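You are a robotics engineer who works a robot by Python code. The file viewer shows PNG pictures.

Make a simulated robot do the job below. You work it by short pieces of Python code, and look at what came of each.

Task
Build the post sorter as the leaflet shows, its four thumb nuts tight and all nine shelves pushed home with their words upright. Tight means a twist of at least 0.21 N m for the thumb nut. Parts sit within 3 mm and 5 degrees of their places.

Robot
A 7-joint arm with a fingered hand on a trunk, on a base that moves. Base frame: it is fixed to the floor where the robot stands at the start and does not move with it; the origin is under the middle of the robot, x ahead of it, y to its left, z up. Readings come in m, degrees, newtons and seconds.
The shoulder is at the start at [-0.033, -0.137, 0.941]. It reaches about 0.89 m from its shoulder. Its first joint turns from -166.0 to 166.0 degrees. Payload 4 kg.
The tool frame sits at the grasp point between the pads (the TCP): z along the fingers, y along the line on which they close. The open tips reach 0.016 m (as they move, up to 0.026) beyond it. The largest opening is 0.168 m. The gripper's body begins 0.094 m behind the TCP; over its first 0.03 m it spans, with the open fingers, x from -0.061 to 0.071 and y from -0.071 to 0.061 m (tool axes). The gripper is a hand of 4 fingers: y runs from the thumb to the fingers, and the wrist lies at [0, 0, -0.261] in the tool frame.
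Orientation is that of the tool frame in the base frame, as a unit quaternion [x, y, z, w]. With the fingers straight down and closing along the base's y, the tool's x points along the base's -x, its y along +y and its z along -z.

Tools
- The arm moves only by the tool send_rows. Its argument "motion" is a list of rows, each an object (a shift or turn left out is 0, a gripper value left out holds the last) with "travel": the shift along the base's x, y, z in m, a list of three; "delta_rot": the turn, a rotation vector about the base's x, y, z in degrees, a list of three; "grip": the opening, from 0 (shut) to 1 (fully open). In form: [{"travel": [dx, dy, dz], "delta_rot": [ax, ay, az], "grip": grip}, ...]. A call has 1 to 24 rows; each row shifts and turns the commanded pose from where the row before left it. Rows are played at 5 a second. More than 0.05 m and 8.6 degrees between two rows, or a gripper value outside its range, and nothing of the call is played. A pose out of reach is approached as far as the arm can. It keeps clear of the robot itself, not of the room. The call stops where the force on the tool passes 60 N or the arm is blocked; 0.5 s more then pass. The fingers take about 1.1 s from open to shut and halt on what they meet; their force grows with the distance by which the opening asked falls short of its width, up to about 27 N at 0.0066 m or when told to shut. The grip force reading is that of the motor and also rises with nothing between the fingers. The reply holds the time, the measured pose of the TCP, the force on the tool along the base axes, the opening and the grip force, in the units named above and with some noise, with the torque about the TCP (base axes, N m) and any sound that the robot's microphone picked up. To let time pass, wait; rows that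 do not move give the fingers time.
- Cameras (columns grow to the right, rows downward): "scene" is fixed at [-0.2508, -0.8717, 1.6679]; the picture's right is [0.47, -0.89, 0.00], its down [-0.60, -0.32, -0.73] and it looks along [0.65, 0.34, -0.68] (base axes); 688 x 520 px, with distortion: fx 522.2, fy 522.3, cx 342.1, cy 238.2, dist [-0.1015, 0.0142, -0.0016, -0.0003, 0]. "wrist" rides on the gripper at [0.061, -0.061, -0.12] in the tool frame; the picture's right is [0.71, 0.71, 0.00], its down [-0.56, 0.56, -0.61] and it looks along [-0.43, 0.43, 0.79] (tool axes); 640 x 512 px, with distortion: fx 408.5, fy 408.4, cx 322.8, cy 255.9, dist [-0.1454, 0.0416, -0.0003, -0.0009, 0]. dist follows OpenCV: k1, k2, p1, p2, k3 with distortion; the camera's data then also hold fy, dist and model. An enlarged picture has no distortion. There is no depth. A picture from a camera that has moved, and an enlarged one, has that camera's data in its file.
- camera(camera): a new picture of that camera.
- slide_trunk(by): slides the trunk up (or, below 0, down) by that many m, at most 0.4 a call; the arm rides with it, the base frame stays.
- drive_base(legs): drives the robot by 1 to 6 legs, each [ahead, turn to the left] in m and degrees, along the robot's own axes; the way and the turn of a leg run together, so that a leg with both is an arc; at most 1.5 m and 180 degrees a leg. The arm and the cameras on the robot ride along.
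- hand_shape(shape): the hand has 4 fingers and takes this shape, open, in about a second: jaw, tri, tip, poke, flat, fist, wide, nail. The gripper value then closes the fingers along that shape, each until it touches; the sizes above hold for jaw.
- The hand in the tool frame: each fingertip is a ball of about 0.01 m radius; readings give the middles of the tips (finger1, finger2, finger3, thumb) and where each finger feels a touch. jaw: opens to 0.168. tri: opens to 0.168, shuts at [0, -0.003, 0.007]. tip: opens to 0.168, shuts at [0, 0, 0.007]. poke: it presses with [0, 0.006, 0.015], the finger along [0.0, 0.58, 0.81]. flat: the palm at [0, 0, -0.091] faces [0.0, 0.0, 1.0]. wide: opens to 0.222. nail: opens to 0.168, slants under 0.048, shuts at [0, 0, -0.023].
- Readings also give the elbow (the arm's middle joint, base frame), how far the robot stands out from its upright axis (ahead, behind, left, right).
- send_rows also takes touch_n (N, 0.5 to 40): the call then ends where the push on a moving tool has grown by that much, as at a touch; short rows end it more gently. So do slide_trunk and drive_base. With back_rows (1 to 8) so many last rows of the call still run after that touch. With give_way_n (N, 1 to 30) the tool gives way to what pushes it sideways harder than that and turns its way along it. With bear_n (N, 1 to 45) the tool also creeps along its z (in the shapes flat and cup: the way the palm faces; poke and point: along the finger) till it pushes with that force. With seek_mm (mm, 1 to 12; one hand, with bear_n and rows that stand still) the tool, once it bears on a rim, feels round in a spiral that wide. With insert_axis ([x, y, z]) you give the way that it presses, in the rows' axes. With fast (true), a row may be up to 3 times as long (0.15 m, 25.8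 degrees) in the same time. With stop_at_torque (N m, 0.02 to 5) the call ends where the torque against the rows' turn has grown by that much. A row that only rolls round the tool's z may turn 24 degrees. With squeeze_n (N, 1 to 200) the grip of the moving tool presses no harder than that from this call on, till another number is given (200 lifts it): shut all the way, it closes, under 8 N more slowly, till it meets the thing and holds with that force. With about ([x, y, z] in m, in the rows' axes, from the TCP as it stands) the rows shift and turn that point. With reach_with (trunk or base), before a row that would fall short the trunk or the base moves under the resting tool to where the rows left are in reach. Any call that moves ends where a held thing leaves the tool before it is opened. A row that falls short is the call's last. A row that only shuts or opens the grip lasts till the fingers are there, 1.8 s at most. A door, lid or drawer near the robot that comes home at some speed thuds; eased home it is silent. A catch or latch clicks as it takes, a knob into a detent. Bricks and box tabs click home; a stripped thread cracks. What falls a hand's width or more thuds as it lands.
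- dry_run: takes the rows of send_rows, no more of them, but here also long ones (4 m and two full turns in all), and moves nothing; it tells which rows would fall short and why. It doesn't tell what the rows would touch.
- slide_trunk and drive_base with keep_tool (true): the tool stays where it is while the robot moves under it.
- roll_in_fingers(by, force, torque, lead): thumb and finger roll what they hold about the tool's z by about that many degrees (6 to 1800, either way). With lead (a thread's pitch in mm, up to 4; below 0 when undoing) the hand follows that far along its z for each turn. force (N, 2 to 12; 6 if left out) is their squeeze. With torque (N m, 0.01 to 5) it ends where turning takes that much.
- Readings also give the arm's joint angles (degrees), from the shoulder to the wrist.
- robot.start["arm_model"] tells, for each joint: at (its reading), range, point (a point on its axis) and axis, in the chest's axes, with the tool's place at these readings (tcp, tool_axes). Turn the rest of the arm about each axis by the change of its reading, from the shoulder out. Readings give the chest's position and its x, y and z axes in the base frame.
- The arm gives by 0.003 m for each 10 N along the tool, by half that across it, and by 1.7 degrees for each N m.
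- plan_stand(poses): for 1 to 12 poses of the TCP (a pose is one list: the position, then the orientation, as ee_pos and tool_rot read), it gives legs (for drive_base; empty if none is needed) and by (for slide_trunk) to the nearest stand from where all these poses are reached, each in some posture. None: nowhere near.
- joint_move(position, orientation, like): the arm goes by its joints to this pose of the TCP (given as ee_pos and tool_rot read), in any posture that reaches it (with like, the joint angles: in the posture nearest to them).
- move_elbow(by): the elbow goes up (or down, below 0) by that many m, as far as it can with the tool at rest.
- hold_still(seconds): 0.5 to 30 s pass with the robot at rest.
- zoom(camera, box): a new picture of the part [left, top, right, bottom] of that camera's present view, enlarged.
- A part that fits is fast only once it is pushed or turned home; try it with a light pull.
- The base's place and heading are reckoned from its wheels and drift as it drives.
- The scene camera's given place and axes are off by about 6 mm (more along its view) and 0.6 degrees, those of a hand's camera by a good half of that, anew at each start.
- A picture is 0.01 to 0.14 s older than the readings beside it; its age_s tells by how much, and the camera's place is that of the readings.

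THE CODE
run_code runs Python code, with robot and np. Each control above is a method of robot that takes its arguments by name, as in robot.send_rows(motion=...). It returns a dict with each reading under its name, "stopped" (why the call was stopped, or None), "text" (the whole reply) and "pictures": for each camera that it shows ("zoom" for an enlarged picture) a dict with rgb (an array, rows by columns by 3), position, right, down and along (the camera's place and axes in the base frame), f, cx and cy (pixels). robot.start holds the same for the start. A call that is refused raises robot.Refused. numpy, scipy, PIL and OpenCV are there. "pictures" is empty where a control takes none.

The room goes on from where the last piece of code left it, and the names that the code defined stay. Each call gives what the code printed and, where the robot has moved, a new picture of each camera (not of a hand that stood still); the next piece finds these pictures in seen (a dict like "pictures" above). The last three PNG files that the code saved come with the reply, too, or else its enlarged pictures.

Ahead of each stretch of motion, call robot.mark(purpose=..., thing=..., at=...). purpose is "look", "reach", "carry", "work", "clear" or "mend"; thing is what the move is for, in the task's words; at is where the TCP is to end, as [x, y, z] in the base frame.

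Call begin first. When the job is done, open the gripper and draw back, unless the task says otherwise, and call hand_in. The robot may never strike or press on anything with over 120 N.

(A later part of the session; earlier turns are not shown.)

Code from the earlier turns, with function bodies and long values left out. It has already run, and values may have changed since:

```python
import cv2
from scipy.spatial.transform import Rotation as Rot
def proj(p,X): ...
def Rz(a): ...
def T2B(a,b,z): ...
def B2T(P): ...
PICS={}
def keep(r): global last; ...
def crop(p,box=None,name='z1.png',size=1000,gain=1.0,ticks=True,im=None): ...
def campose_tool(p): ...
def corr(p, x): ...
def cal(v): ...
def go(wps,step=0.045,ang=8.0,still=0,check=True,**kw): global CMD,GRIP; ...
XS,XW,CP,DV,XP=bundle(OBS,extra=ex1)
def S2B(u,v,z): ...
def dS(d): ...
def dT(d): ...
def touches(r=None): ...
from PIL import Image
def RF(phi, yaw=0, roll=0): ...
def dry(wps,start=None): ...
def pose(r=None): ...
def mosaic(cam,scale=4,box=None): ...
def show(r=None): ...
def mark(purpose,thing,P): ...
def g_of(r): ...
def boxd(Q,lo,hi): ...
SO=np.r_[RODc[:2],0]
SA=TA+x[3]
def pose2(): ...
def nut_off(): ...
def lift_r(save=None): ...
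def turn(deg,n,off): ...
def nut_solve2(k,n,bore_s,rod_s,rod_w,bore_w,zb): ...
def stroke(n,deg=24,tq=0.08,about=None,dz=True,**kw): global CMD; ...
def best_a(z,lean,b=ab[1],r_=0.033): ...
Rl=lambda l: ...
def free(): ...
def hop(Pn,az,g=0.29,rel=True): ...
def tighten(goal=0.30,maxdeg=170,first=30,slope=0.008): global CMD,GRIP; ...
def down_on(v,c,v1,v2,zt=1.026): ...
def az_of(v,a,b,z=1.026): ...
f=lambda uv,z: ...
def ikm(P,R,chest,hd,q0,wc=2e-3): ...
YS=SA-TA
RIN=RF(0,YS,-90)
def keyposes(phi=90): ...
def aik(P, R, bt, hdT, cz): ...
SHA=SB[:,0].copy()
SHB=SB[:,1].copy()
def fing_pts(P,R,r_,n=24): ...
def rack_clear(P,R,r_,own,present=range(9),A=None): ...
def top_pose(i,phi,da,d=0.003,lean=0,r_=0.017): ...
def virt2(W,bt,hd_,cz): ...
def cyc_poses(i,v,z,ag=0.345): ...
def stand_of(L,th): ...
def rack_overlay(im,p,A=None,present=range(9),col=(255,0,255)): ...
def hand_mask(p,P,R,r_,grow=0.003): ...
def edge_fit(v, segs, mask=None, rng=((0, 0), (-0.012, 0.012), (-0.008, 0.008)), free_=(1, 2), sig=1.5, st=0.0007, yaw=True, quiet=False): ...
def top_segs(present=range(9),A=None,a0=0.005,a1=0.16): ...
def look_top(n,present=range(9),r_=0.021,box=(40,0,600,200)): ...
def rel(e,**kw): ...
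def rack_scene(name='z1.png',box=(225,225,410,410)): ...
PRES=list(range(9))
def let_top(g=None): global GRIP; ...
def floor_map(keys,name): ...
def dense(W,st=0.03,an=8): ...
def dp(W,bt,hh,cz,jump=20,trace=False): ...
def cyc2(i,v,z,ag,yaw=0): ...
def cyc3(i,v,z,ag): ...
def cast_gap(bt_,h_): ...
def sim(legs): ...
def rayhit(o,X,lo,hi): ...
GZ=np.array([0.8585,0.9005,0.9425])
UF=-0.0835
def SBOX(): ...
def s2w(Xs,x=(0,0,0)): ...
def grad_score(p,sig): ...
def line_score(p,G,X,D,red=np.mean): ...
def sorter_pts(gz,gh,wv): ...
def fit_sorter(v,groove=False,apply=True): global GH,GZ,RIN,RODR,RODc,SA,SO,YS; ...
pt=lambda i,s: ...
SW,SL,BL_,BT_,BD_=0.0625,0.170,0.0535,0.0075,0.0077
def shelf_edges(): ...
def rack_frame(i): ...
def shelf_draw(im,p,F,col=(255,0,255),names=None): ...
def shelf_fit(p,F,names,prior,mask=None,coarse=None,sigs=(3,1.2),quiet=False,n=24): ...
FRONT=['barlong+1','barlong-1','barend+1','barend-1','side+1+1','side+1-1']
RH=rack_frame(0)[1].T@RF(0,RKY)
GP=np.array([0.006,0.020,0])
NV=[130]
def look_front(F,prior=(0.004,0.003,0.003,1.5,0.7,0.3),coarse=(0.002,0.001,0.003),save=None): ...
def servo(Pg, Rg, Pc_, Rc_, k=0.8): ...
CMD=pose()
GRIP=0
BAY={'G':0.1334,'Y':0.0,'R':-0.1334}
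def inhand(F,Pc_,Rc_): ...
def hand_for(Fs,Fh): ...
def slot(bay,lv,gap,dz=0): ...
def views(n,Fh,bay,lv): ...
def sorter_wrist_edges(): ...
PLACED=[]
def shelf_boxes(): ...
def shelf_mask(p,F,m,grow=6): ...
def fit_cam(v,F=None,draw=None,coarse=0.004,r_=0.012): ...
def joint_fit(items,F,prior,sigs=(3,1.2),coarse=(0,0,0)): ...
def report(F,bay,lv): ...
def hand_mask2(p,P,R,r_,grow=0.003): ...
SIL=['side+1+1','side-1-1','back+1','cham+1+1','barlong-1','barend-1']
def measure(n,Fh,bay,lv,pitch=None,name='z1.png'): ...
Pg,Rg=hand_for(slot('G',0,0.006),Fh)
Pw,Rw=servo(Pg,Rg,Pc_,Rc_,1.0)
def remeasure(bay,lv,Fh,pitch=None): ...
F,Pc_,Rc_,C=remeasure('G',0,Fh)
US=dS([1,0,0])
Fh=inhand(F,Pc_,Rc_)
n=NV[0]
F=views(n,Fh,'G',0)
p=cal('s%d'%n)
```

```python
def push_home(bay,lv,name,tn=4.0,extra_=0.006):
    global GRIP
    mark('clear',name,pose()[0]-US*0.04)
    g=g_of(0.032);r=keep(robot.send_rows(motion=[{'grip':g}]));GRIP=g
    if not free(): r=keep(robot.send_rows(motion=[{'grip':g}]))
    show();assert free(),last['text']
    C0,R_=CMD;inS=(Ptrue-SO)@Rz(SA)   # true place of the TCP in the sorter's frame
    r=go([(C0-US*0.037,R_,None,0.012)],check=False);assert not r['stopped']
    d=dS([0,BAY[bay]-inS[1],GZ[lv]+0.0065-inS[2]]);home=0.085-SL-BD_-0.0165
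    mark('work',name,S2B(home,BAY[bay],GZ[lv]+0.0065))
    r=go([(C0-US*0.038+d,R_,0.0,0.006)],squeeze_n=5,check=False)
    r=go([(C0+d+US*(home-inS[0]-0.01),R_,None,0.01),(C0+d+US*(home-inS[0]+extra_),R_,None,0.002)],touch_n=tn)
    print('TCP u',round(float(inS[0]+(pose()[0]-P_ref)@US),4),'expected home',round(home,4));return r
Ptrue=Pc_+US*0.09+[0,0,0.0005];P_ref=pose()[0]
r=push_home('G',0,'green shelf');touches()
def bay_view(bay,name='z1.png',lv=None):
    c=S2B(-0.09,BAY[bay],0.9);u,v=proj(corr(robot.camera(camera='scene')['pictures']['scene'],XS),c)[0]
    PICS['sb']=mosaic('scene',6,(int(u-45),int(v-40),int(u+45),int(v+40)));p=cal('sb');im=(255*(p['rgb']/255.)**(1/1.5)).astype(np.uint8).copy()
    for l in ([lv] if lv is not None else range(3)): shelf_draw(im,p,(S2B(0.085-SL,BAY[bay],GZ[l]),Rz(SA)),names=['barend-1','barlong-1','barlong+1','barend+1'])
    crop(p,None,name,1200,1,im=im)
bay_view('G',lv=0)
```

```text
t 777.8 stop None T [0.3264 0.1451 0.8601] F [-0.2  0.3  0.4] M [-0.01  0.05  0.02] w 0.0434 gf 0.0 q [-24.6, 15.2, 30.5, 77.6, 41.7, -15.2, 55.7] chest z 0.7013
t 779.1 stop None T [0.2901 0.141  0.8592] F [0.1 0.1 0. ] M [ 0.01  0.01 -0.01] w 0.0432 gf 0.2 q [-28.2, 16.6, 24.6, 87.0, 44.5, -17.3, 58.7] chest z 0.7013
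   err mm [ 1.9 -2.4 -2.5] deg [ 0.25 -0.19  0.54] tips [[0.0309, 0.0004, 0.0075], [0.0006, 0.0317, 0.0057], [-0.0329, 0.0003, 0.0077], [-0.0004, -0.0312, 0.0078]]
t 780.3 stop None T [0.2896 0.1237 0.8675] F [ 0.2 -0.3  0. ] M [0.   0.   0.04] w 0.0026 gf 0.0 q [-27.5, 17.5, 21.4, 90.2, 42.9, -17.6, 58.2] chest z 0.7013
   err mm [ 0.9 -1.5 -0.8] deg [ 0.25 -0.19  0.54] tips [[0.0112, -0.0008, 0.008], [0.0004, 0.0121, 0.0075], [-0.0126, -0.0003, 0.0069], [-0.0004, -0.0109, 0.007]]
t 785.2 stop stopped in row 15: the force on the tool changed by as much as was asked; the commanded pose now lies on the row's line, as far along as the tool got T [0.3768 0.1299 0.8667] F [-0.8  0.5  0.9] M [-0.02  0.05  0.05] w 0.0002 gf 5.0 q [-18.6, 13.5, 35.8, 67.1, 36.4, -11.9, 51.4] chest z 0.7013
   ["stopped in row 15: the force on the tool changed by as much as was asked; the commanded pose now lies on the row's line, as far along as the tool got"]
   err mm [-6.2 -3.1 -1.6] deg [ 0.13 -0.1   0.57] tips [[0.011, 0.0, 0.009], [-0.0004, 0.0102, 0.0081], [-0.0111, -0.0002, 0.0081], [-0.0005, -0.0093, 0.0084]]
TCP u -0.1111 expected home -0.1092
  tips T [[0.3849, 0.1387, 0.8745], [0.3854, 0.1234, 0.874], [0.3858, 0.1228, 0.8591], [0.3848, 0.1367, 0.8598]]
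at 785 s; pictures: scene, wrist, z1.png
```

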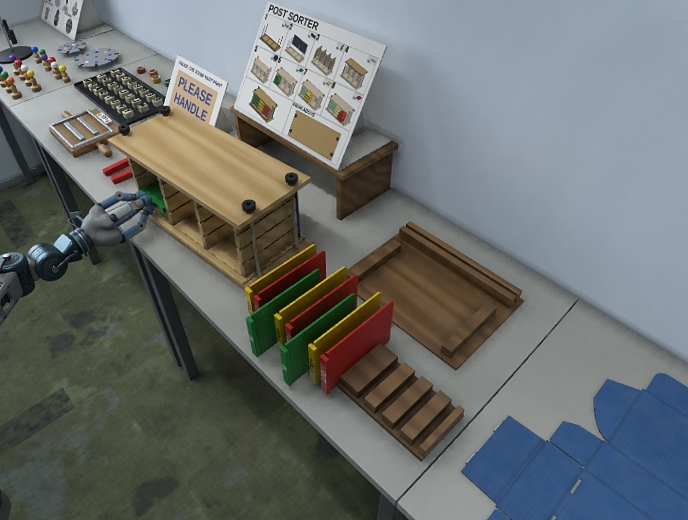

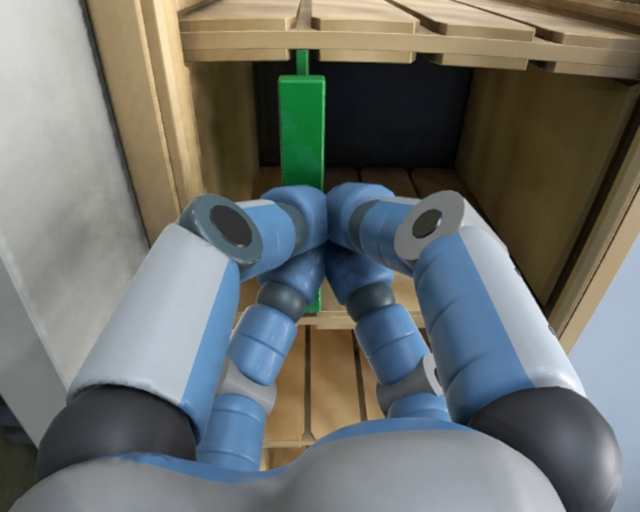

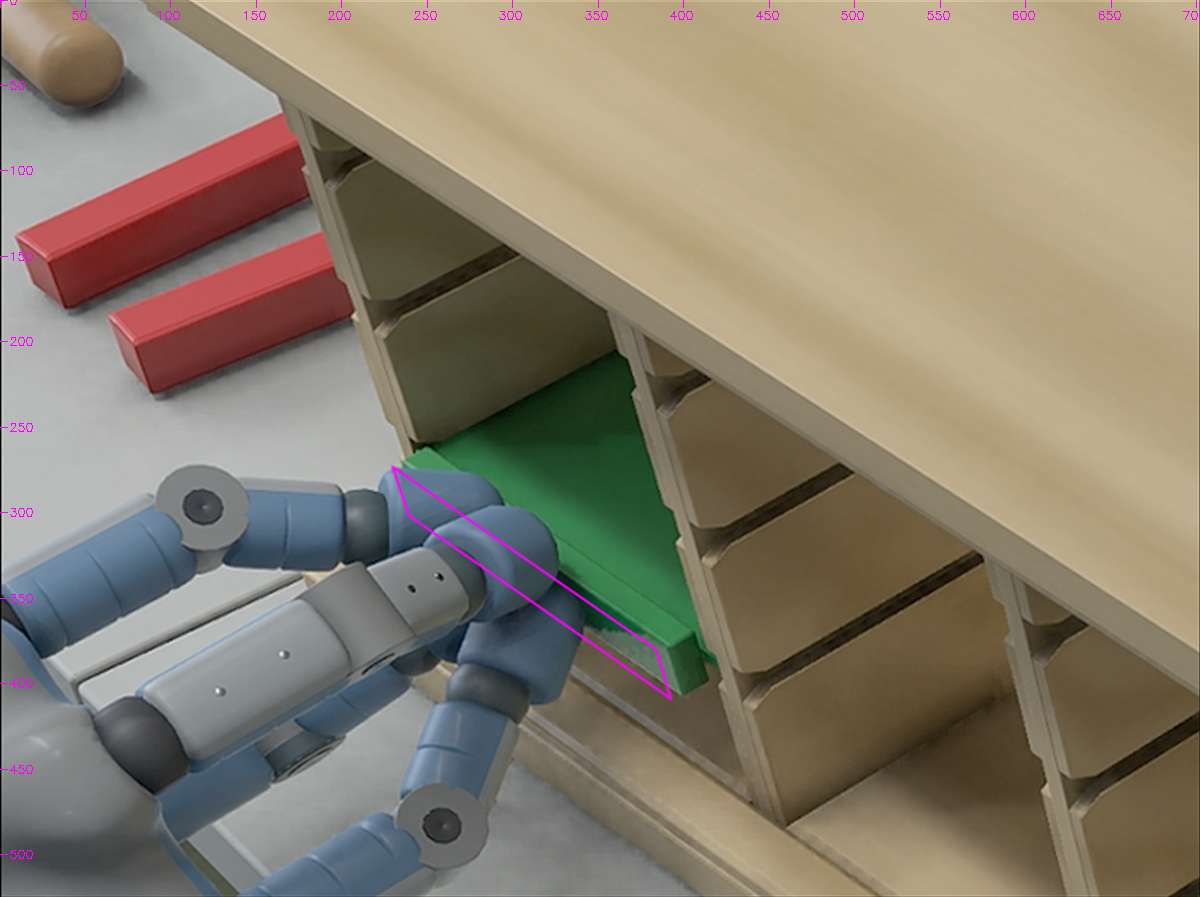

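```python
def check_home(bay,lv,F0=None,save=None):
    PICS['sf']=mosaic('scene',4,(100,100,320,260));fit_sorter('sf')
    bay_view(bay,None,lv=lv);p=cal('sb');P,R=pose2()
    F=shelf_fit(p,(S2B(-0.083,BAY[bay],GZ[lv]),Rz(SA)),['barend-1','barendb-1','barlong-1','barlong+1','barback+1'],(0.006,0.001,0,0,0,0.4),hand_mask2(p,P,R,0.011,0.004),coarse=(0.008,0.001,0),sigs=(2,1.2))
    s=(F[0]-SO)@Rz(SA);print('plate front at u=%.4f, dv=%.4f'%(s[0],s[1]-BAY[bay]))
    if save: im=(255*(p['rgb']/255.)**(1/1.5)).astype(np.uint8).copy();shelf_draw(im,p,F,names=['barend-1','barendb-1','barlong-1','barlong+1','barback+1']);crop(p,None,save,1000,1,im=im)
    return s[0]
check_home('G',0,save='z1.png')
```

```text
sorter du,dv mm [0.1 0.3] dyaw -0.08 grooves [0. 0. 0. 0.] score 4.31
shelf fit mm [-0.  -1.6  0. ] deg [0.   0.   0.08] score 3.3 n 96
plate front at u=-0.0830, dv=-0.0016
at 785 s; pictures: z1.png
```

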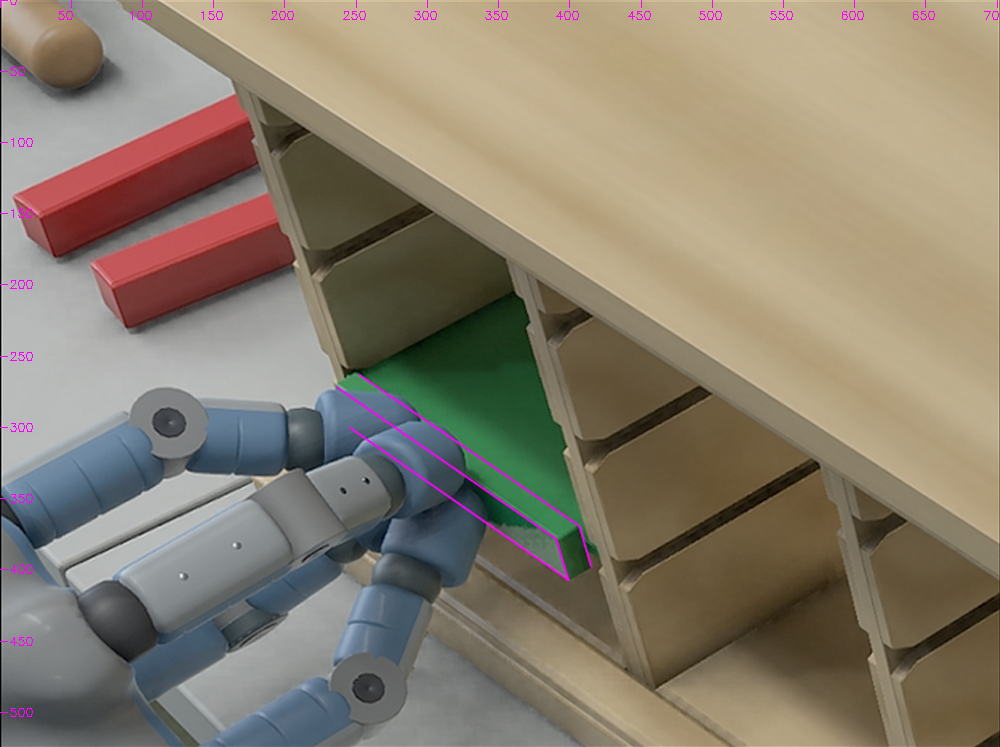

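```python
PLACED.append(('G',0));PRES.remove(0);SL=0.1685;SE=shelf_edges();HOME_U=-0.083
def to_rack_wps(i,back=0.04):
    Fr=rack_frame(i);Pp=Fr[0]+Fr[1]@[-back,GP[1],0];Rp=Fr[1]@RH;P,R=CMD or pose()
    Rm=Rot.from_rotvec(0.85*Rot.from_matrix(Rp@R.T).as_rotvec()).as_matrix()@R
    aa=min(B2T(Pp)[0]-0.02,min(SHA[j] for j in PRES if j<=i+1)-0.055)
    return [(P-US*0.035+[0,0,0.004],R,None,0.018),(T2B(aa,B2T(Pp)[1]+0.045,0.889),Rm,g_of(0.031)),(Pp-Fr[1][:,0]*0.012,Rp,None,0.03),(Pp,Rp,None,0.012)]
def cyc_rest(i,bay,lv):
    Fr=rack_frame(i);Rp=Fr[1]@RH;Pg_=Fr[0]+Fr[1]@GP;Fh0=(RH.T@-GP,RH.T)
    return [(Pg_,Rp,None),(T2B(0.192,SHB[i],0.905),Rp,None),hand_for(slot(bay,lv,0.015),Fh0)+(None,),hand_for(slot(bay,lv,-0.11),Fh0)+(None,),(S2B(-0.105,BAY[bay],GZ[lv]+0.0065),RIN,None)]
def to_rack(i,bay,lv,name):
    global CMD
    CMD=None;W=to_rack_wps(i);t=dry(W+cyc_rest(i,bay,lv)).split('\n')[0];print(t);assert 'every row' in t
    Fr=rack_frame(i);mark('reach',name,Fr[0]+Fr[1]@GP)
    r=go(W,still=1);assert not r['stopped']
    return look_front(Fr,prior=(0.005,0.004,0.004,2,1,0.3),coarse=(0.004,0.004,0.005),save='z1.png')
F,Pc_,Rc_=to_rack(3,'G',1,'green shelf')
```

```text
every row is in reach
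t 788.9 stop None T [ 0.2929 -0.3797  0.8878] F [ 0.   1.5 -0.7] M [-0.02  0.02 -0.01] w 0.0418 gf 0.1 q [30.8, 39.8, -13.6, 125.7, -36.5, -17.8, 122.4] chest z 0.7013
   err mm [ 0.2 -0.5 -0.7] deg [ 0.52  0.4  -0.06] tips [[0.0303, -0.0006, 0.007], [-0.0014, 0.0294, 0.0067], [-0.031, 0.0002, 0.0069], [-0.0007, -0.0313, 0.0066]]
shelf fit mm [-0.8 -1.   3.8] deg [-0.21  0.51 -0.14] score 4.12 n 144
  TCP in shelf [-0.0379  0.0205 -0.0024] rot err [-0.61  0.24  0.51]
at 789 s; pictures: scene, wrist, z1.png
```

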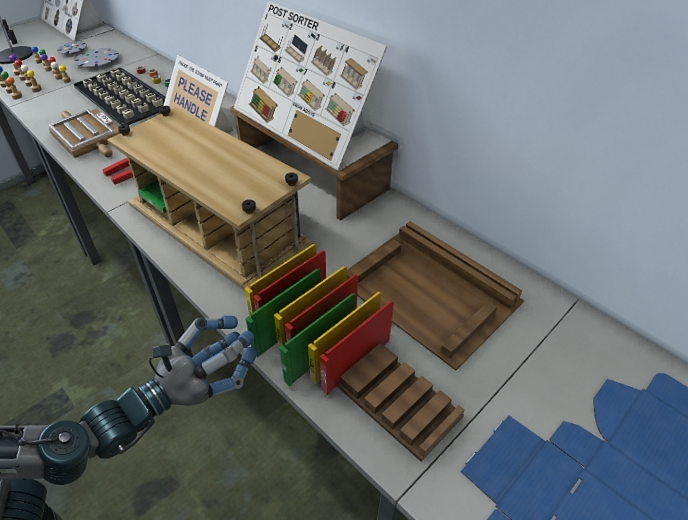

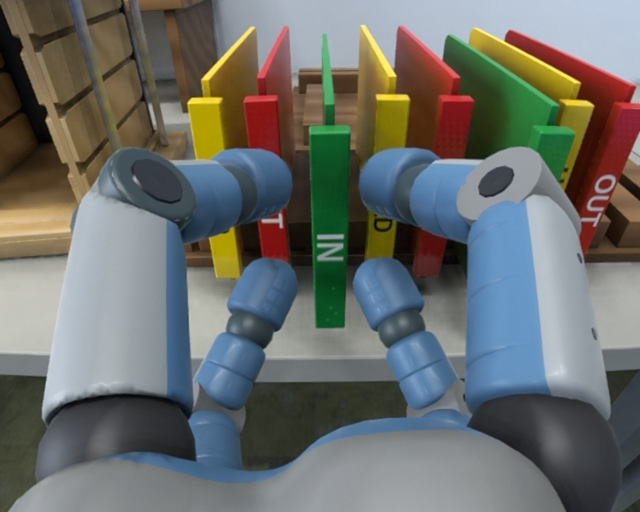

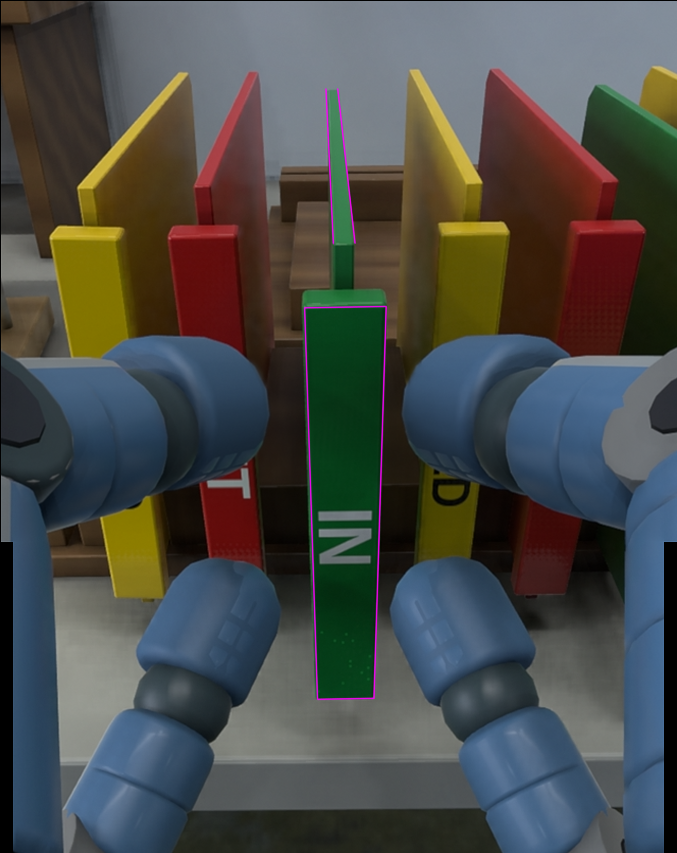

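```python
SPT=np.array([[x,y,0] for x in np.linspace(0,0.1685,12) for y in np.linspace(-SW,SW,11)])
def path_clear(W,Fh,own,skip=0):
    best=(9,None)
    for P,R in dense(W,0.01,3)[skip:]:
        X=P+R@Fh[0]+SPT@(R@Fh[1]).T;T=B2T(X);S=(X-SO)@Rz(SA)
        d={'table':boxd(T,(0.31,-2,0.7),(1.2,2,0.8)).min(),'top':boxd(S,(-0.1025,-0.2405,0.985),(0.1025,0.2405,1.003)).min(),'base':boxd(S,(-0.1005,-0.2396,0.8),(0.1005,0.2396,0.82)).min(),'front':boxd(S,(UF,-0.207,0.8),(0.09,0.207,1.0)).min(),'rack':boxd(T,(0.395,-0.745,0.8),(0.515,-0.275,0.833)).min()}
        for j in PRES:
            if j!=own: d['sh%d'%(j+1)]=boxd(T,(SHA[j]-BD_,SHB[j]-0.009,0.806),(SHA[j]+0.17,SHB[j]+0.009,0.931)).min()
        for b,l in PLACED: d['pl'+b+str(l)]=boxd(S,(-0.091,BAY[b]-BL_,GZ[l]-BT_),(-0.08,BAY[b]+BL_,GZ[l]+BT_)).min()
        k=min(d,key=d.get)
        if d[k]<best[0]: best=(round(float(d[k]),4),k)
    return best
def grasp(F,Pc_,Rc_,gp=None,tn=2.5):
    global GRIP
    gp=GP if gp is None else gp
    Pw,Rw=servo(F[0]+F[1]@(gp+[-0.0008,0.001,0]),F[1]@RH,Pc_,Rc_,0.8)
    r=go([(Pw-F[1][:,0]*(gp[0]+0.029),Rw,None,0.006),(Pw,Rw,None,0.007)],touch_n=tn)
    F,Pc_,Rc_=look_front(F);e=F[1].T@(Pc_-F[0])
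    assert not r['stopped'] and e[0]>0.003 and abs(e[2])<0.004,(r['stopped'],e)
    r=keep(robot.send_rows(motion=[{'grip':0.0},{'grip':0.0}],squeeze_n=16));GRIP=0;show();print('  ',last['fingertips'],last.get('touch'))
    assert sum(t is not None for t in (last.get('touch') or []))==4
    return look_front(F,save='z2.png')
SAG=dS([0.005,-0.001,-0.003]);DROOP=(0.9,1.3,0.5)
def drooped(Fh): return (Fh[0]+Fh[1]@[0,0,0.013*np.radians(DROOP[1])],Fh[1]@Rot.from_rotvec(np.radians(DROOP)).as_matrix())
def carry(i,bay,lv,name,F,Pc_,Rc_,gap=0.014,aout=0.354):
    Fh=inhand(F,Pc_,Rc_);Fd=drooped(Fh);ux=F[1][:,0];C0,R_=CMD
    pull=B2T(F[0])[0]+SL-aout;Pg,Rg=hand_for(slot(bay,lv,gap,0.001),Fd);Pg=Pg-SAG
    Po=C0-ux*pull+[0,0,0.018];rv=Rot.from_matrix(Rg@R_.T).as_rotvec();Ri=lambda t:Rot.from_rotvec(t*rv).as_matrix()@R_
    b0,b1=B2T(Po)[1],B2T(Pg)[1];t=float(np.clip((min([-0.24]+[SHB[j]+0.085 for j in PRES if j<i][:1])-b0)/(b1-b0),0.25,0.7)) if any(j<i for j in PRES) else 0.3
    Pv=Po+(Pg-Po)*t;Pv+=dT([B2T(Po)[0]-B2T(Pv)[0],0,0]) if any(j<i for j in PRES) else 0;Pv[2]=max(Pv[2],0.9-0.02*t)
    W=[(C0-ux*0.01+[0,0,0.006],R_,None,0.006),(Po,R_,None,0.028),(Pv,Ri(min(0.8,t*1.1)),None),(Pg-US*0.008+(Pv-Pg)*0.08,Ri(0.97),None),(Pg,Rg,None,0.02)]
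    c=path_clear([w[:2] for w in W[1:]],Fh,i);print('clear',c);assert c[0]>0.005
    mark('carry',name,Pg+US*(gap+0.09))
    r=go(W,ang=8,still=2);assert not r['stopped'];PRES.remove(i)
    return remeasure(bay,lv,Fd)
F,Pc_,Rc_=grasp(F,Pc_,Rc_)
F,Pc_,Rc_,C=carry(3,'G',1,'green shelf',F,Pc_,Rc_)
```

```text
t 791.1 stop None T [ 0.3371 -0.3808  0.8888] F [ 0.6 -0.1  1.1] M [ 0.03 -0.01 -0.01] w 0.0418 gf 0.1 q [29.1, 36.7, -4.5, 116.5, -32.1, -18.9, 123.5] chest z 0.7013
   err mm [ 1.2  0.8 -0. ] deg [ 0.52  0.24 -0.04] tips [[0.0303, -0.0006, 0.007], [-0.0014, 0.0294, 0.0067], [-0.031, 0.0002, 0.0069], [-0.0007, -0.0313, 0.0066]]
shelf fit mm [ 1.1  0.8 -1. ] deg [ 0.16 -0.06 -0.18] score 3.77 n 112
  TCP in shelf [ 0.0046  0.0224 -0.0018] rot err [0.26 0.28 0.  ]
t 793.0 stop None T [ 0.337  -0.381   0.8888] F [-0.1 -0.4  0.9] M [ 0.03 -0.   -0.05] w 0.0091 gf 16.1 q [29.1, 36.7, -4.6, 116.6, -32.0, -19.0, 123.5] chest z 0.7013
   [[0.0121, -0.0003, 0.0062], [0.0001, 0.0123, 0.0055], [-0.012, -0.0007, 0.006], [-0.0002, -0.013, 0.006]] [[0.0082, -0.004, 0.0049], [-0.005, 0.0079, 0.0053], [-0.0081, 0.0046, 0.0038], [0.0037, -0.0093, 0.0042]]
shelf fit mm [-2.4 -0.3 -1.7] deg [-0.79 -0.4  -0.16] score 4.14 n 84
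  TCP in shelf [0.0067 0.0227 0.0003] rot err [0.62 0.18 0.79]
clear (0.0136, 'sh3')
t 797.8 stop None T [0.2264 0.1454 0.9047] F [ 0.   0.9 -0.3] M [ 0.1   0.09 -0.01] w 0.009 gf 15.7 q [-40.3, 25.3, 17.3, 88.0, 47.2, -11.3, 56.5] chest z 0.7013
   ['mean force: [0.69, 0.39, -0.65]', 'touch: [[0.0075, -0.0039, 0.0053], [-0.0043, 0.0085, 0.0043], [-0.0084, 0.0032, 0.0047], [0.0037, -0.0083, 0.0045]]']
   err mm [-1.2  1.8 -1.2] deg [ 0.31  0.29 -0.15] tips [[0.0111, -0.0004, 0.0062], [0.0001, 0.0123, 0.0055], [-0.012, -0.0007, 0.006], [0.0, -0.0116, 0.0045]]
shelf fit mm [-0.5  0.8 -0.1] deg [-0.09  0.64 -0.35] score 5.24 n 102
cam fit S mm [4.4 3.7 0. ] deg [ 0.03  0.1  -0.11] score 3.59 n 269
shelf fit mm [-0.4 -1.6  0. ] deg [ 0.    0.   -0.94] score 3.9 n 120
shelf fit mm [0.  0.  0.1] deg [ 0.1  -0.09  0.  ] score 5.21 n 75
vs groove mm: left [-13.8   0.1  -0.1] right [-17.1   0.1  -1. ] front [-183.9    4.6    2.2] rot [ 0.42  0.9  -1.53]
at 798 s; pictures: scene, wrist, z2.png, z1.png
```

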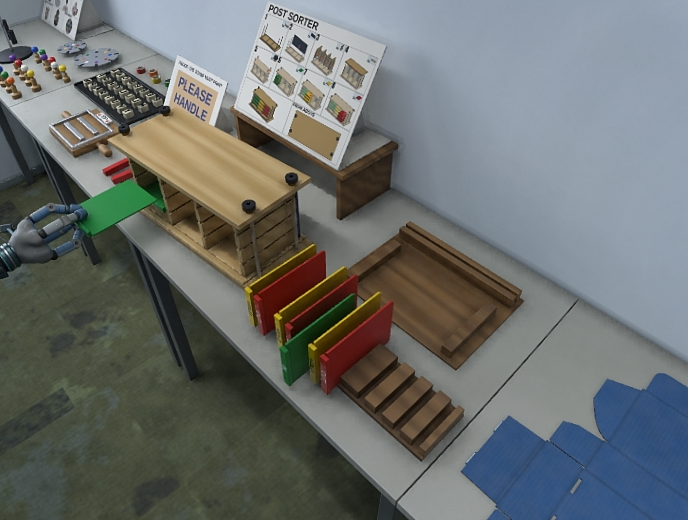

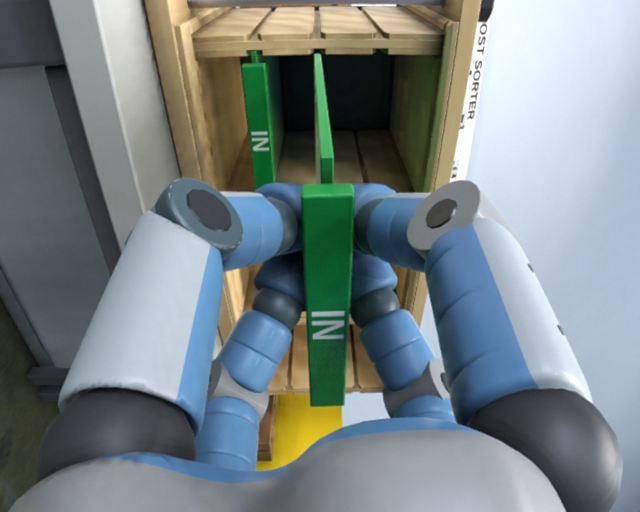

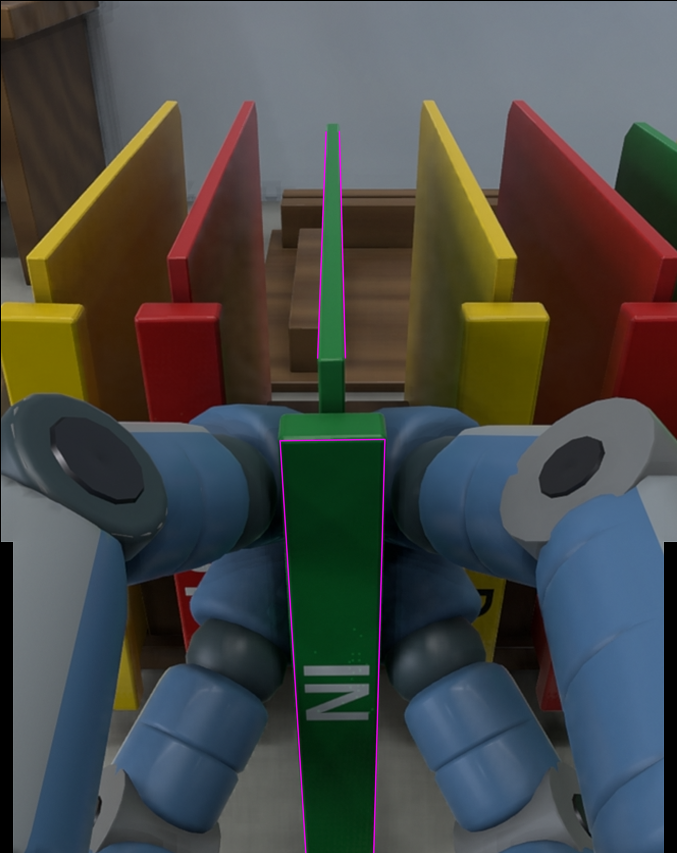

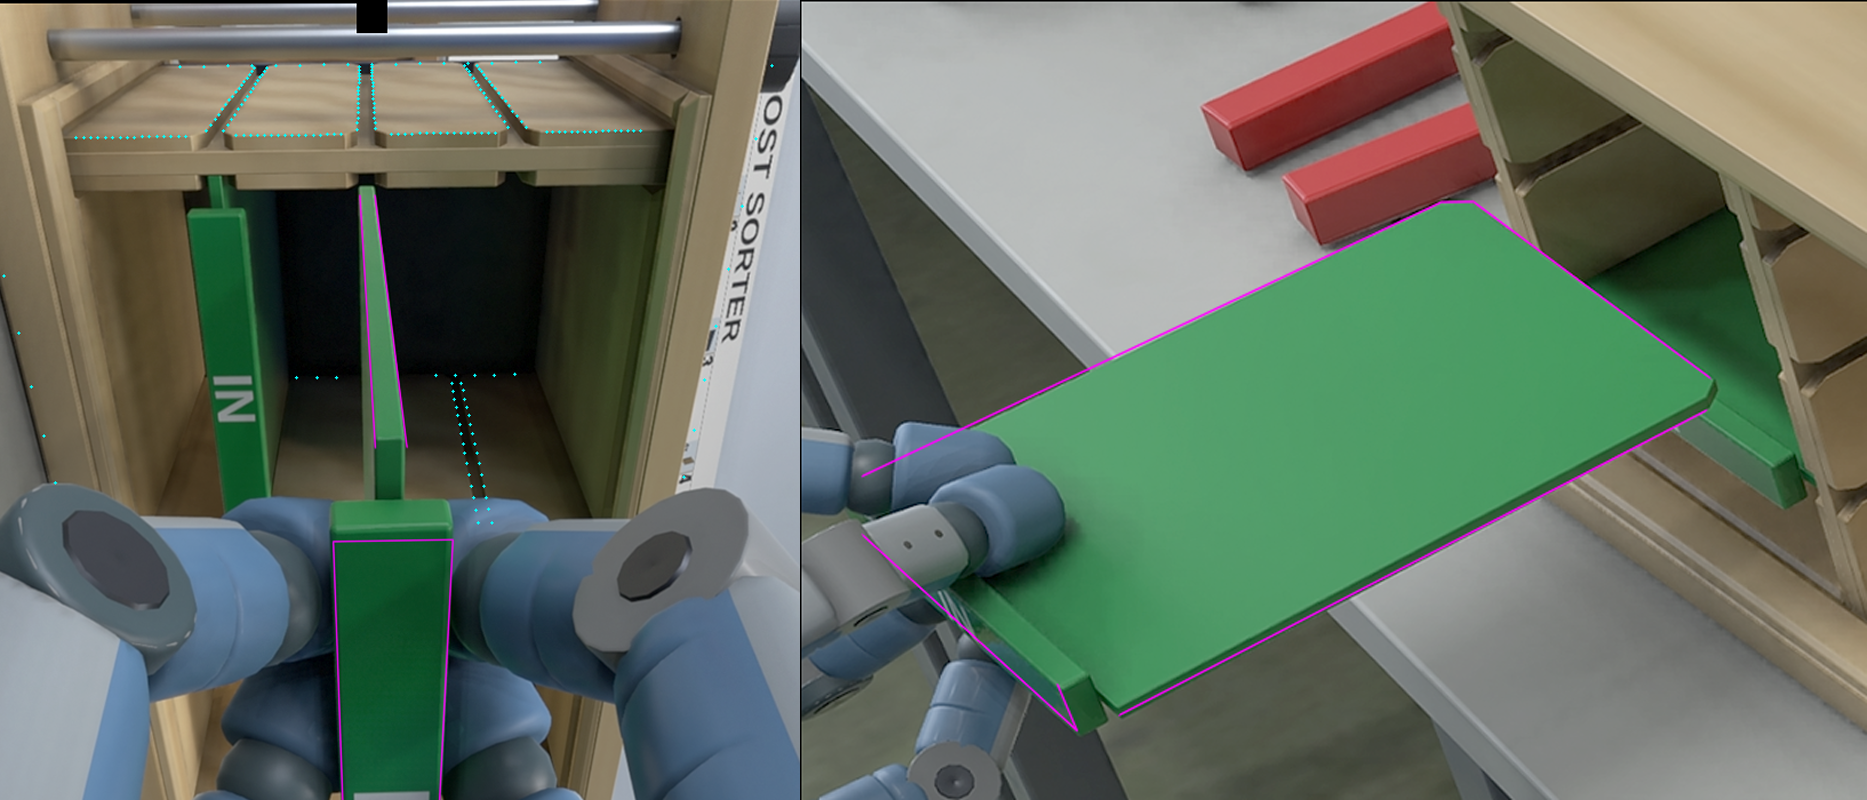

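```python
def insert(bay,lv,name,F,Pc_,Rc_,depth=0.085):
    global Ptrue,P_ref
    Fh=inhand(F,Pc_,Rc_);Pg,Rg=hand_for(slot(bay,lv,0.004,0.0004),Fh);Pw,Rw=servo(Pg,Rg,Pc_,Rc_,1.0)
    mark('work',name,Pg+US*(depth+0.004))
    r=go([(Pw,Rw,None,0.004),(Pw+US*0.018,Rw,None,0.005),(Pw+US*(depth+0.004),Rw,None,0.01)],ang=1.0,touch_n=3.5)
    Ptrue=Pg+US*(depth+0.004);P_ref=pose()[0];return r
def push_home(bay,lv,name,tn=4.0,extra_=0.007):
    global GRIP
    mark('clear',name,pose()[0]-US*0.04)
    g=g_of(0.032);r=keep(robot.send_rows(motion=[{'grip':g}]));GRIP=g
    if not free(): r=keep(robot.send_rows(motion=[{'grip':g}]))
    show();assert free(),last['text']
    C0,R_=CMD;inS=(Ptrue-SO)@Rz(SA);d=dS([0,BAY[bay]-inS[1],GZ[lv]+0.0065-inS[2]]);home=HOME_U-BD_-0.019
    R2=Rot.from_rotvec(0.7*Rot.from_matrix(RF(0,YS,-90)@R_.T).as_rotvec()).as_matrix()@R_
    r=go([(C0-US*0.037,R_,None,0.0125),(C0-US*0.04+d,R2,0.0,0.006)],squeeze_n=5,check=False);assert not r['stopped']
    mark('work',name,S2B(home,BAY[bay],GZ[lv]+0.0065))
    r=go([(C0+d+US*(home-inS[0]-0.008),R2,None,0.01),(C0+d+US*(home-inS[0]+extra_),R2,None,0.002)],touch_n=tn)
    print('TCP u',round(float(inS[0]+(pose()[0]-P_ref)@US),4),'expected home',round(home,4));return r
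r=insert('G',1,'green shelf',F,Pc_,Rc_)
if not r['stopped'] and np.linalg.norm(r['contact_force'])<4:
    r=push_home('G',1,'green shelf');check_home('G',1,save='z1.png')
```

```text
t 802.8 stop stopped in row 15: the force on the tool changed by as much as was asked; the commanded pose now lies on the row's line, as far along as the tool got T [0.3244 0.1471 0.9035] F [ 2.1  1.9 -2.6] M [0.03 0.11 0.02] w 0.0089 gf 16.2 q [-28.7, 21.2, 29.1, 70.7, 37.8, -9.5, 50.6] chest z 0.7013
   ['touch: [[0.0082, -0.0031, 0.0036], [-0.0035, 0.0085, 0.0036], [-0.0077, 0.0038, 0.0054], [0.0036, -0.0083, 0.0048]]', "stopped in row 15: the force on the tool changed by as much as was asked; the commanded pose now lies on the row's line, as far along as the tool got"]
   err mm [-3.  -0.4 -0.6] deg [ 0.08  0.3  -0.21] tips [[0.0111, -0.0004, 0.0062], [-0.0009, 0.0109, 0.0053], [-0.012, -0.0007, 0.006], [-0.0003, -0.0113, 0.0059]]
at 803 s; pictures: scene, wrist
```

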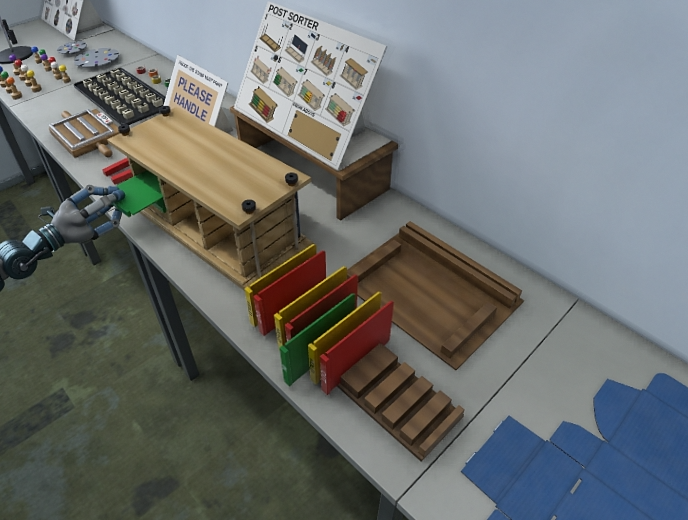

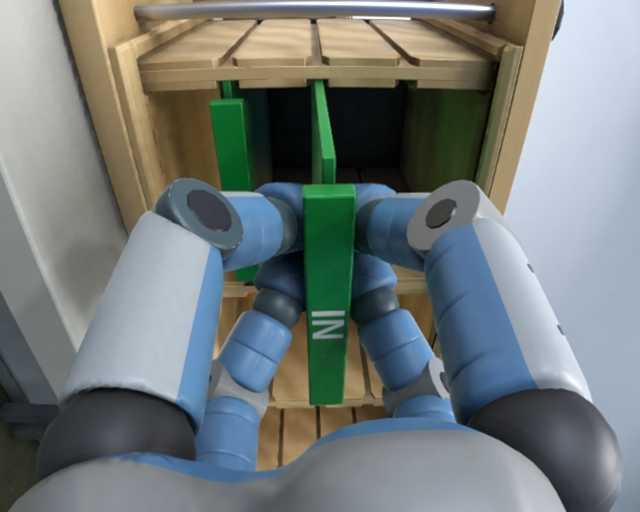

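```python
def insert(bay,lv,name,F,Pc_,Rc_,depth=0.08):
    global Ptrue,P_ref,CMD
    Fh=inhand(F,Pc_,Rc_);Pg,Rg=hand_for(slot(bay,lv,0.004,0.0002),Fh);Pw,Rw=servo(Pg,Rg,Pc_,Rc_,1.0);P0=pose()[0]
    mark('work',name,Pg+US*(depth+0.004))
    r=go([(Pw,Rw,None,0.004),(Pw+US*0.018,Rw,None,0.005),(Pw+US*(depth+0.004),Rw,None,0.01)],ang=1.0,touch_n=4)
    P_ref=pose()[0];dep=(Pc_+P_ref-P0-Pg)@US-0.004;Ptrue=Pg+US*(dep+0.004);print('depth',round(dep,4))
    if CMD is None: CMD=pose()
    return dep
CMD=pose();Ptrue=Ptrue-US*0.003
r=push_home('G',1,'green shelf');check_home('G',1,save='z1.png')
```

```text
t 804.3 stop None T [0.3222 0.1473 0.9043] F [-0.4  0.2  0. ] M [ 0.   -0.01 -0.03] w 0.0438 gf 0.0 q [-28.8, 21.3, 29.0, 70.9, 37.9, -9.7, 50.5] chest z 0.7013
t 806.4 stop None T [0.2843 0.1192 0.9107] F [ 0.   0.5 -0.2] M [-0.02 -0.05  0.01] w 0.0 gf 0.1 q [-32.4, 24.7, 19.3, 83.3, 39.1, -10.6, 53.0] chest z 0.7013
   err mm [-2.1 -0.9  1. ] deg [ 0.22 -0.27 -0.13] tips [[0.0124, 0.0008, 0.0071], [0.0002, 0.0124, 0.0069], [-0.0135, 0.001, 0.0076], [0.0001, -0.0103, 0.0083]]
t 811.5 stop stopped in row 15: the force on the tool changed by as much as was asked; the commanded pose now lies on the row's line, as far along as the tool got T [0.3779 0.1282 0.9094] F [-0.2 -0.3  0.1] M [-0.01  0.04 -0.03] w 0.0 gf 4.7 q [-21.4, 17.7, 35.9, 57.4, 34.3, -3.5, 47.0] chest z 0.7013
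   ["stopped in row 15: the force on the tool changed by as much as was asked; the commanded pose now lies on the row's line, as far along as the tool got"]
   err mm [-8.1 -0.1 -0.3] deg [ 0.22 -0.27 -0.13] tips [[0.0119, 0.0002, 0.0083], [-0.0002, 0.0101, 0.0073], [-0.0116, 0.0001, 0.0085], [0.0004, -0.0082, 0.0077]]
TCP u -0.1108 expected home -0.1097
sorter du,dv mm [ 0.1 -0.1] dyaw 0.04 grooves [0. 0. 0. 0.] score 4.31
shelf fit mm [-0.1 -1.1  0. ] deg [ 0.  0. -0.] score 3.38 n 94
plate front at u=-0.0831, dv=-0.0011
at 812 s; pictures: scene, wrist, z1.png
```

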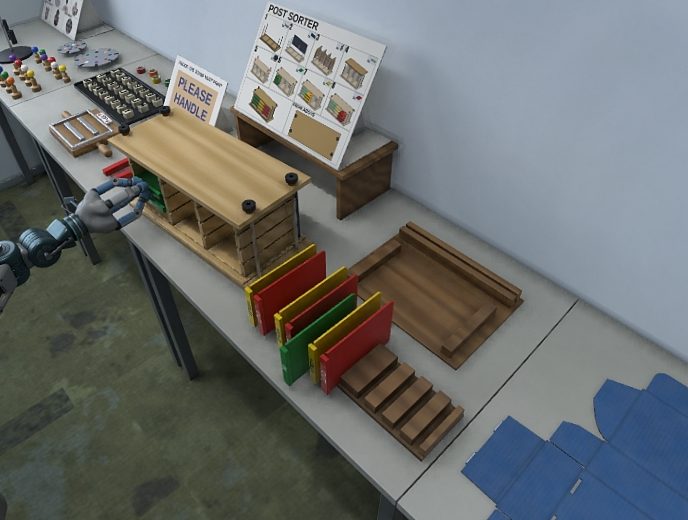

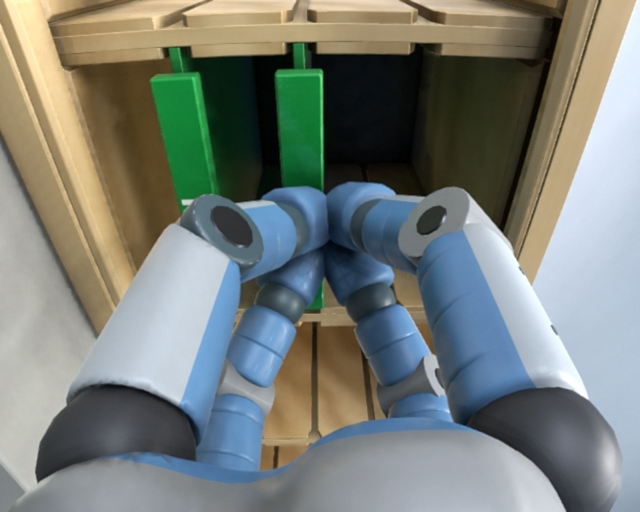

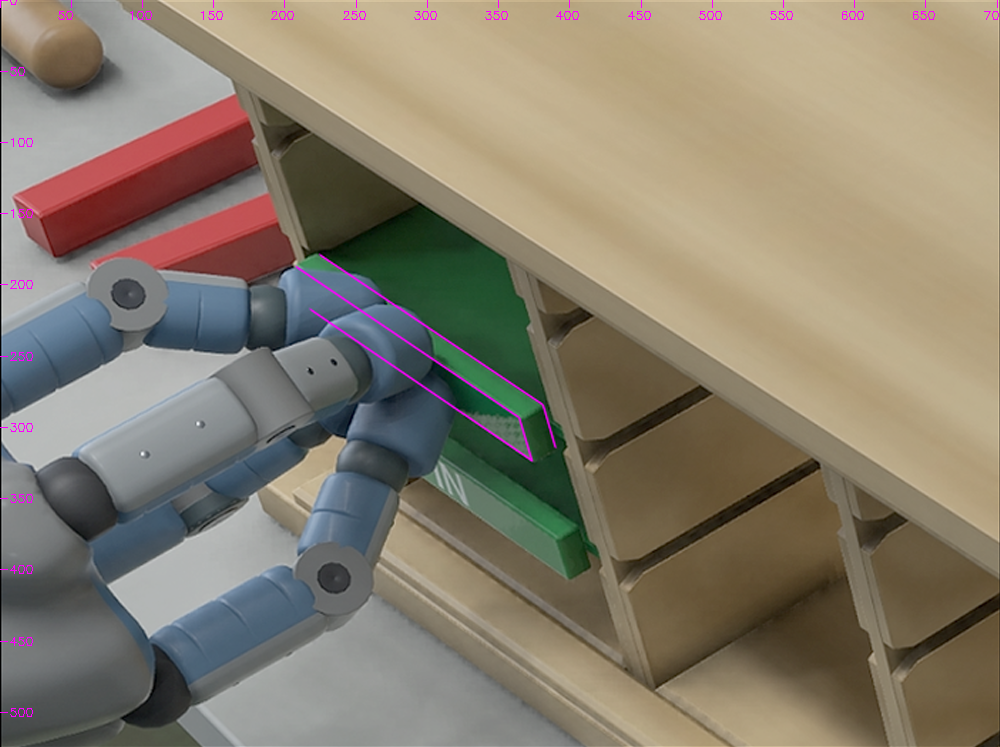

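```python
PLACED.append(('G',1));DROOP=(1.0,1.7,-0.2);SAG=dS([0.004,0.002,-0.002])
F,Pc_,Rc_=to_rack(6,'G',2,'green shelf')
F,Pc_,Rc_=grasp(F,Pc_,Rc_)
F,Pc_,Rc_,C=carry(6,'G',2,'green shelf',F,Pc_,Rc_,gap=0.024)
```

```text
every row is in reach
t 815.7 stop None T [ 0.2943 -0.4721  0.8899] F [-0.5 -0.3 -1.5] M [-0.01  0.02 -0.03] w 0.0414 gf 0.0 q [35.9, 50.8, -1.5, 114.7, -53.1, -14.2, 116.6] chest z 0.7013
   err mm [ 0.5 -0.4  1.4] deg [-0.02  0.18  0.26] tips [[0.0311, -0.0006, 0.0068], [0.0002, 0.0303, 0.0074], [-0.0309, -0.0004, 0.0068], [-0.0005, -0.0311, 0.0073]]
shelf fit mm [ 0.3 -0.7  3.3] deg [-0.16  0.27 -0.19] score 4.12 n 144
  TCP in shelf [-0.0396  0.0222 -0.0022] rot err [0.04 0.11 0.1 ]
t 818.0 stop None T [ 0.3381 -0.4734  0.8873] F [ 0.6  0.6 -0.2] M [ 0.03 -0.    0.01] w 0.0414 gf 0.2 q [33.9, 46.1, 5.9, 105.9, -46.3, -15.3, 119.3] chest z 0.7013
   err mm [-0.4  0.8  0.2] deg [0.06 0.1  0.22] tips [[0.0311, -0.0006, 0.0068], [0.0002, 0.0303, 0.0074], [-0.0309, -0.0004, 0.0068], [-0.0005, -0.0311, 0.0073]]
shelf fit mm [-1.6  2.9 -1.8] deg [-0.05 -0.13 -0.16] score 3.75 n 112
  TCP in shelf [ 0.0072  0.0184 -0.0015] rot err [0.3  0.09 0.1 ]
t 819.9 stop None T [ 0.3379 -0.4738  0.8873] F [ 0.8 -0.5  0.5] M [-0.04 -0.05 -0.02] w 0.0085 gf 16.0 q [33.9, 46.1, 5.9, 106.0, -46.3, -15.4, 119.2] chest z 0.7013
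   [[0.0106, 0.0001, 0.0069], [0.0001, 0.0118, 0.0059], [-0.0133, 0.0001, 0.0051], [0.0011, -0.0122, 0.0061]] [[0.0071, -0.0042, 0.0051], [-0.0034, 0.0096, 0.0036], [-0.0088, 0.0041, 0.0032], [0.0048, -0.0095, 0.0043]]
shelf fit mm [ 2.2  0.2 -0.7] deg [-0.85 -0.06 -0.29] score 3.78 n 95
  TCP in shelf [0.005  0.017  0.0004] rot err [0.54 0.32 0.9 ]
clear (0.0122, 'sh3')
t 825.9 stop None T [0.217  0.131  0.9479] F [-0.9 -0.6 -1.2] M [ 0.04  0.07 -0.01] w 0.0085 gf 16.5 q [-44.1, 31.9, 12.9, 84.7, 42.6, -7.0, 49.9] chest z 0.7011
   ['mean force: [0.01, 0.32, -1.47]', 'touch: [[0.0077, -0.0023, 0.0048], [-0.0027, 0.0086, 0.0034], [-0.0081, 0.0041, 0.005], [0.004, -0.0082, 0.0053]]']
   err mm [-0.4 -2.9  0.2] deg [-0.18  0.05 -0.03] tips [[0.0106, 0.0001, 0.0069], [0.0001, 0.0118, 0.0059], [-0.0122, -0.0003, 0.0056], [-0.0002, -0.0118, 0.0063]]
shelf fit mm [-2.8  1.2 -0.5] deg [-0.74 -0.35 -1.25] score 5.5 n 121
cam fit S mm [3.8 2.6 0.1] deg [-0.06  0.14 -0.03] score 3.94 n 224
shelf fit mm [ 0.8 -5.7  0. ] deg [0.   0.   0.48] score 3.97 n 115
shelf fit mm [0.  0.  0.2] deg [0.41 0.13 0.  ] score 5.27 n 74
vs groove mm: left [-25.5  -8.3   4.5] right [-27.1  -8.2   5.4] front [-194.8   -6.1    5.3] rot [-0.37  0.13 -0.72]
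at 826 s; pictures: scene, wrist, z2.png, z1.png
```

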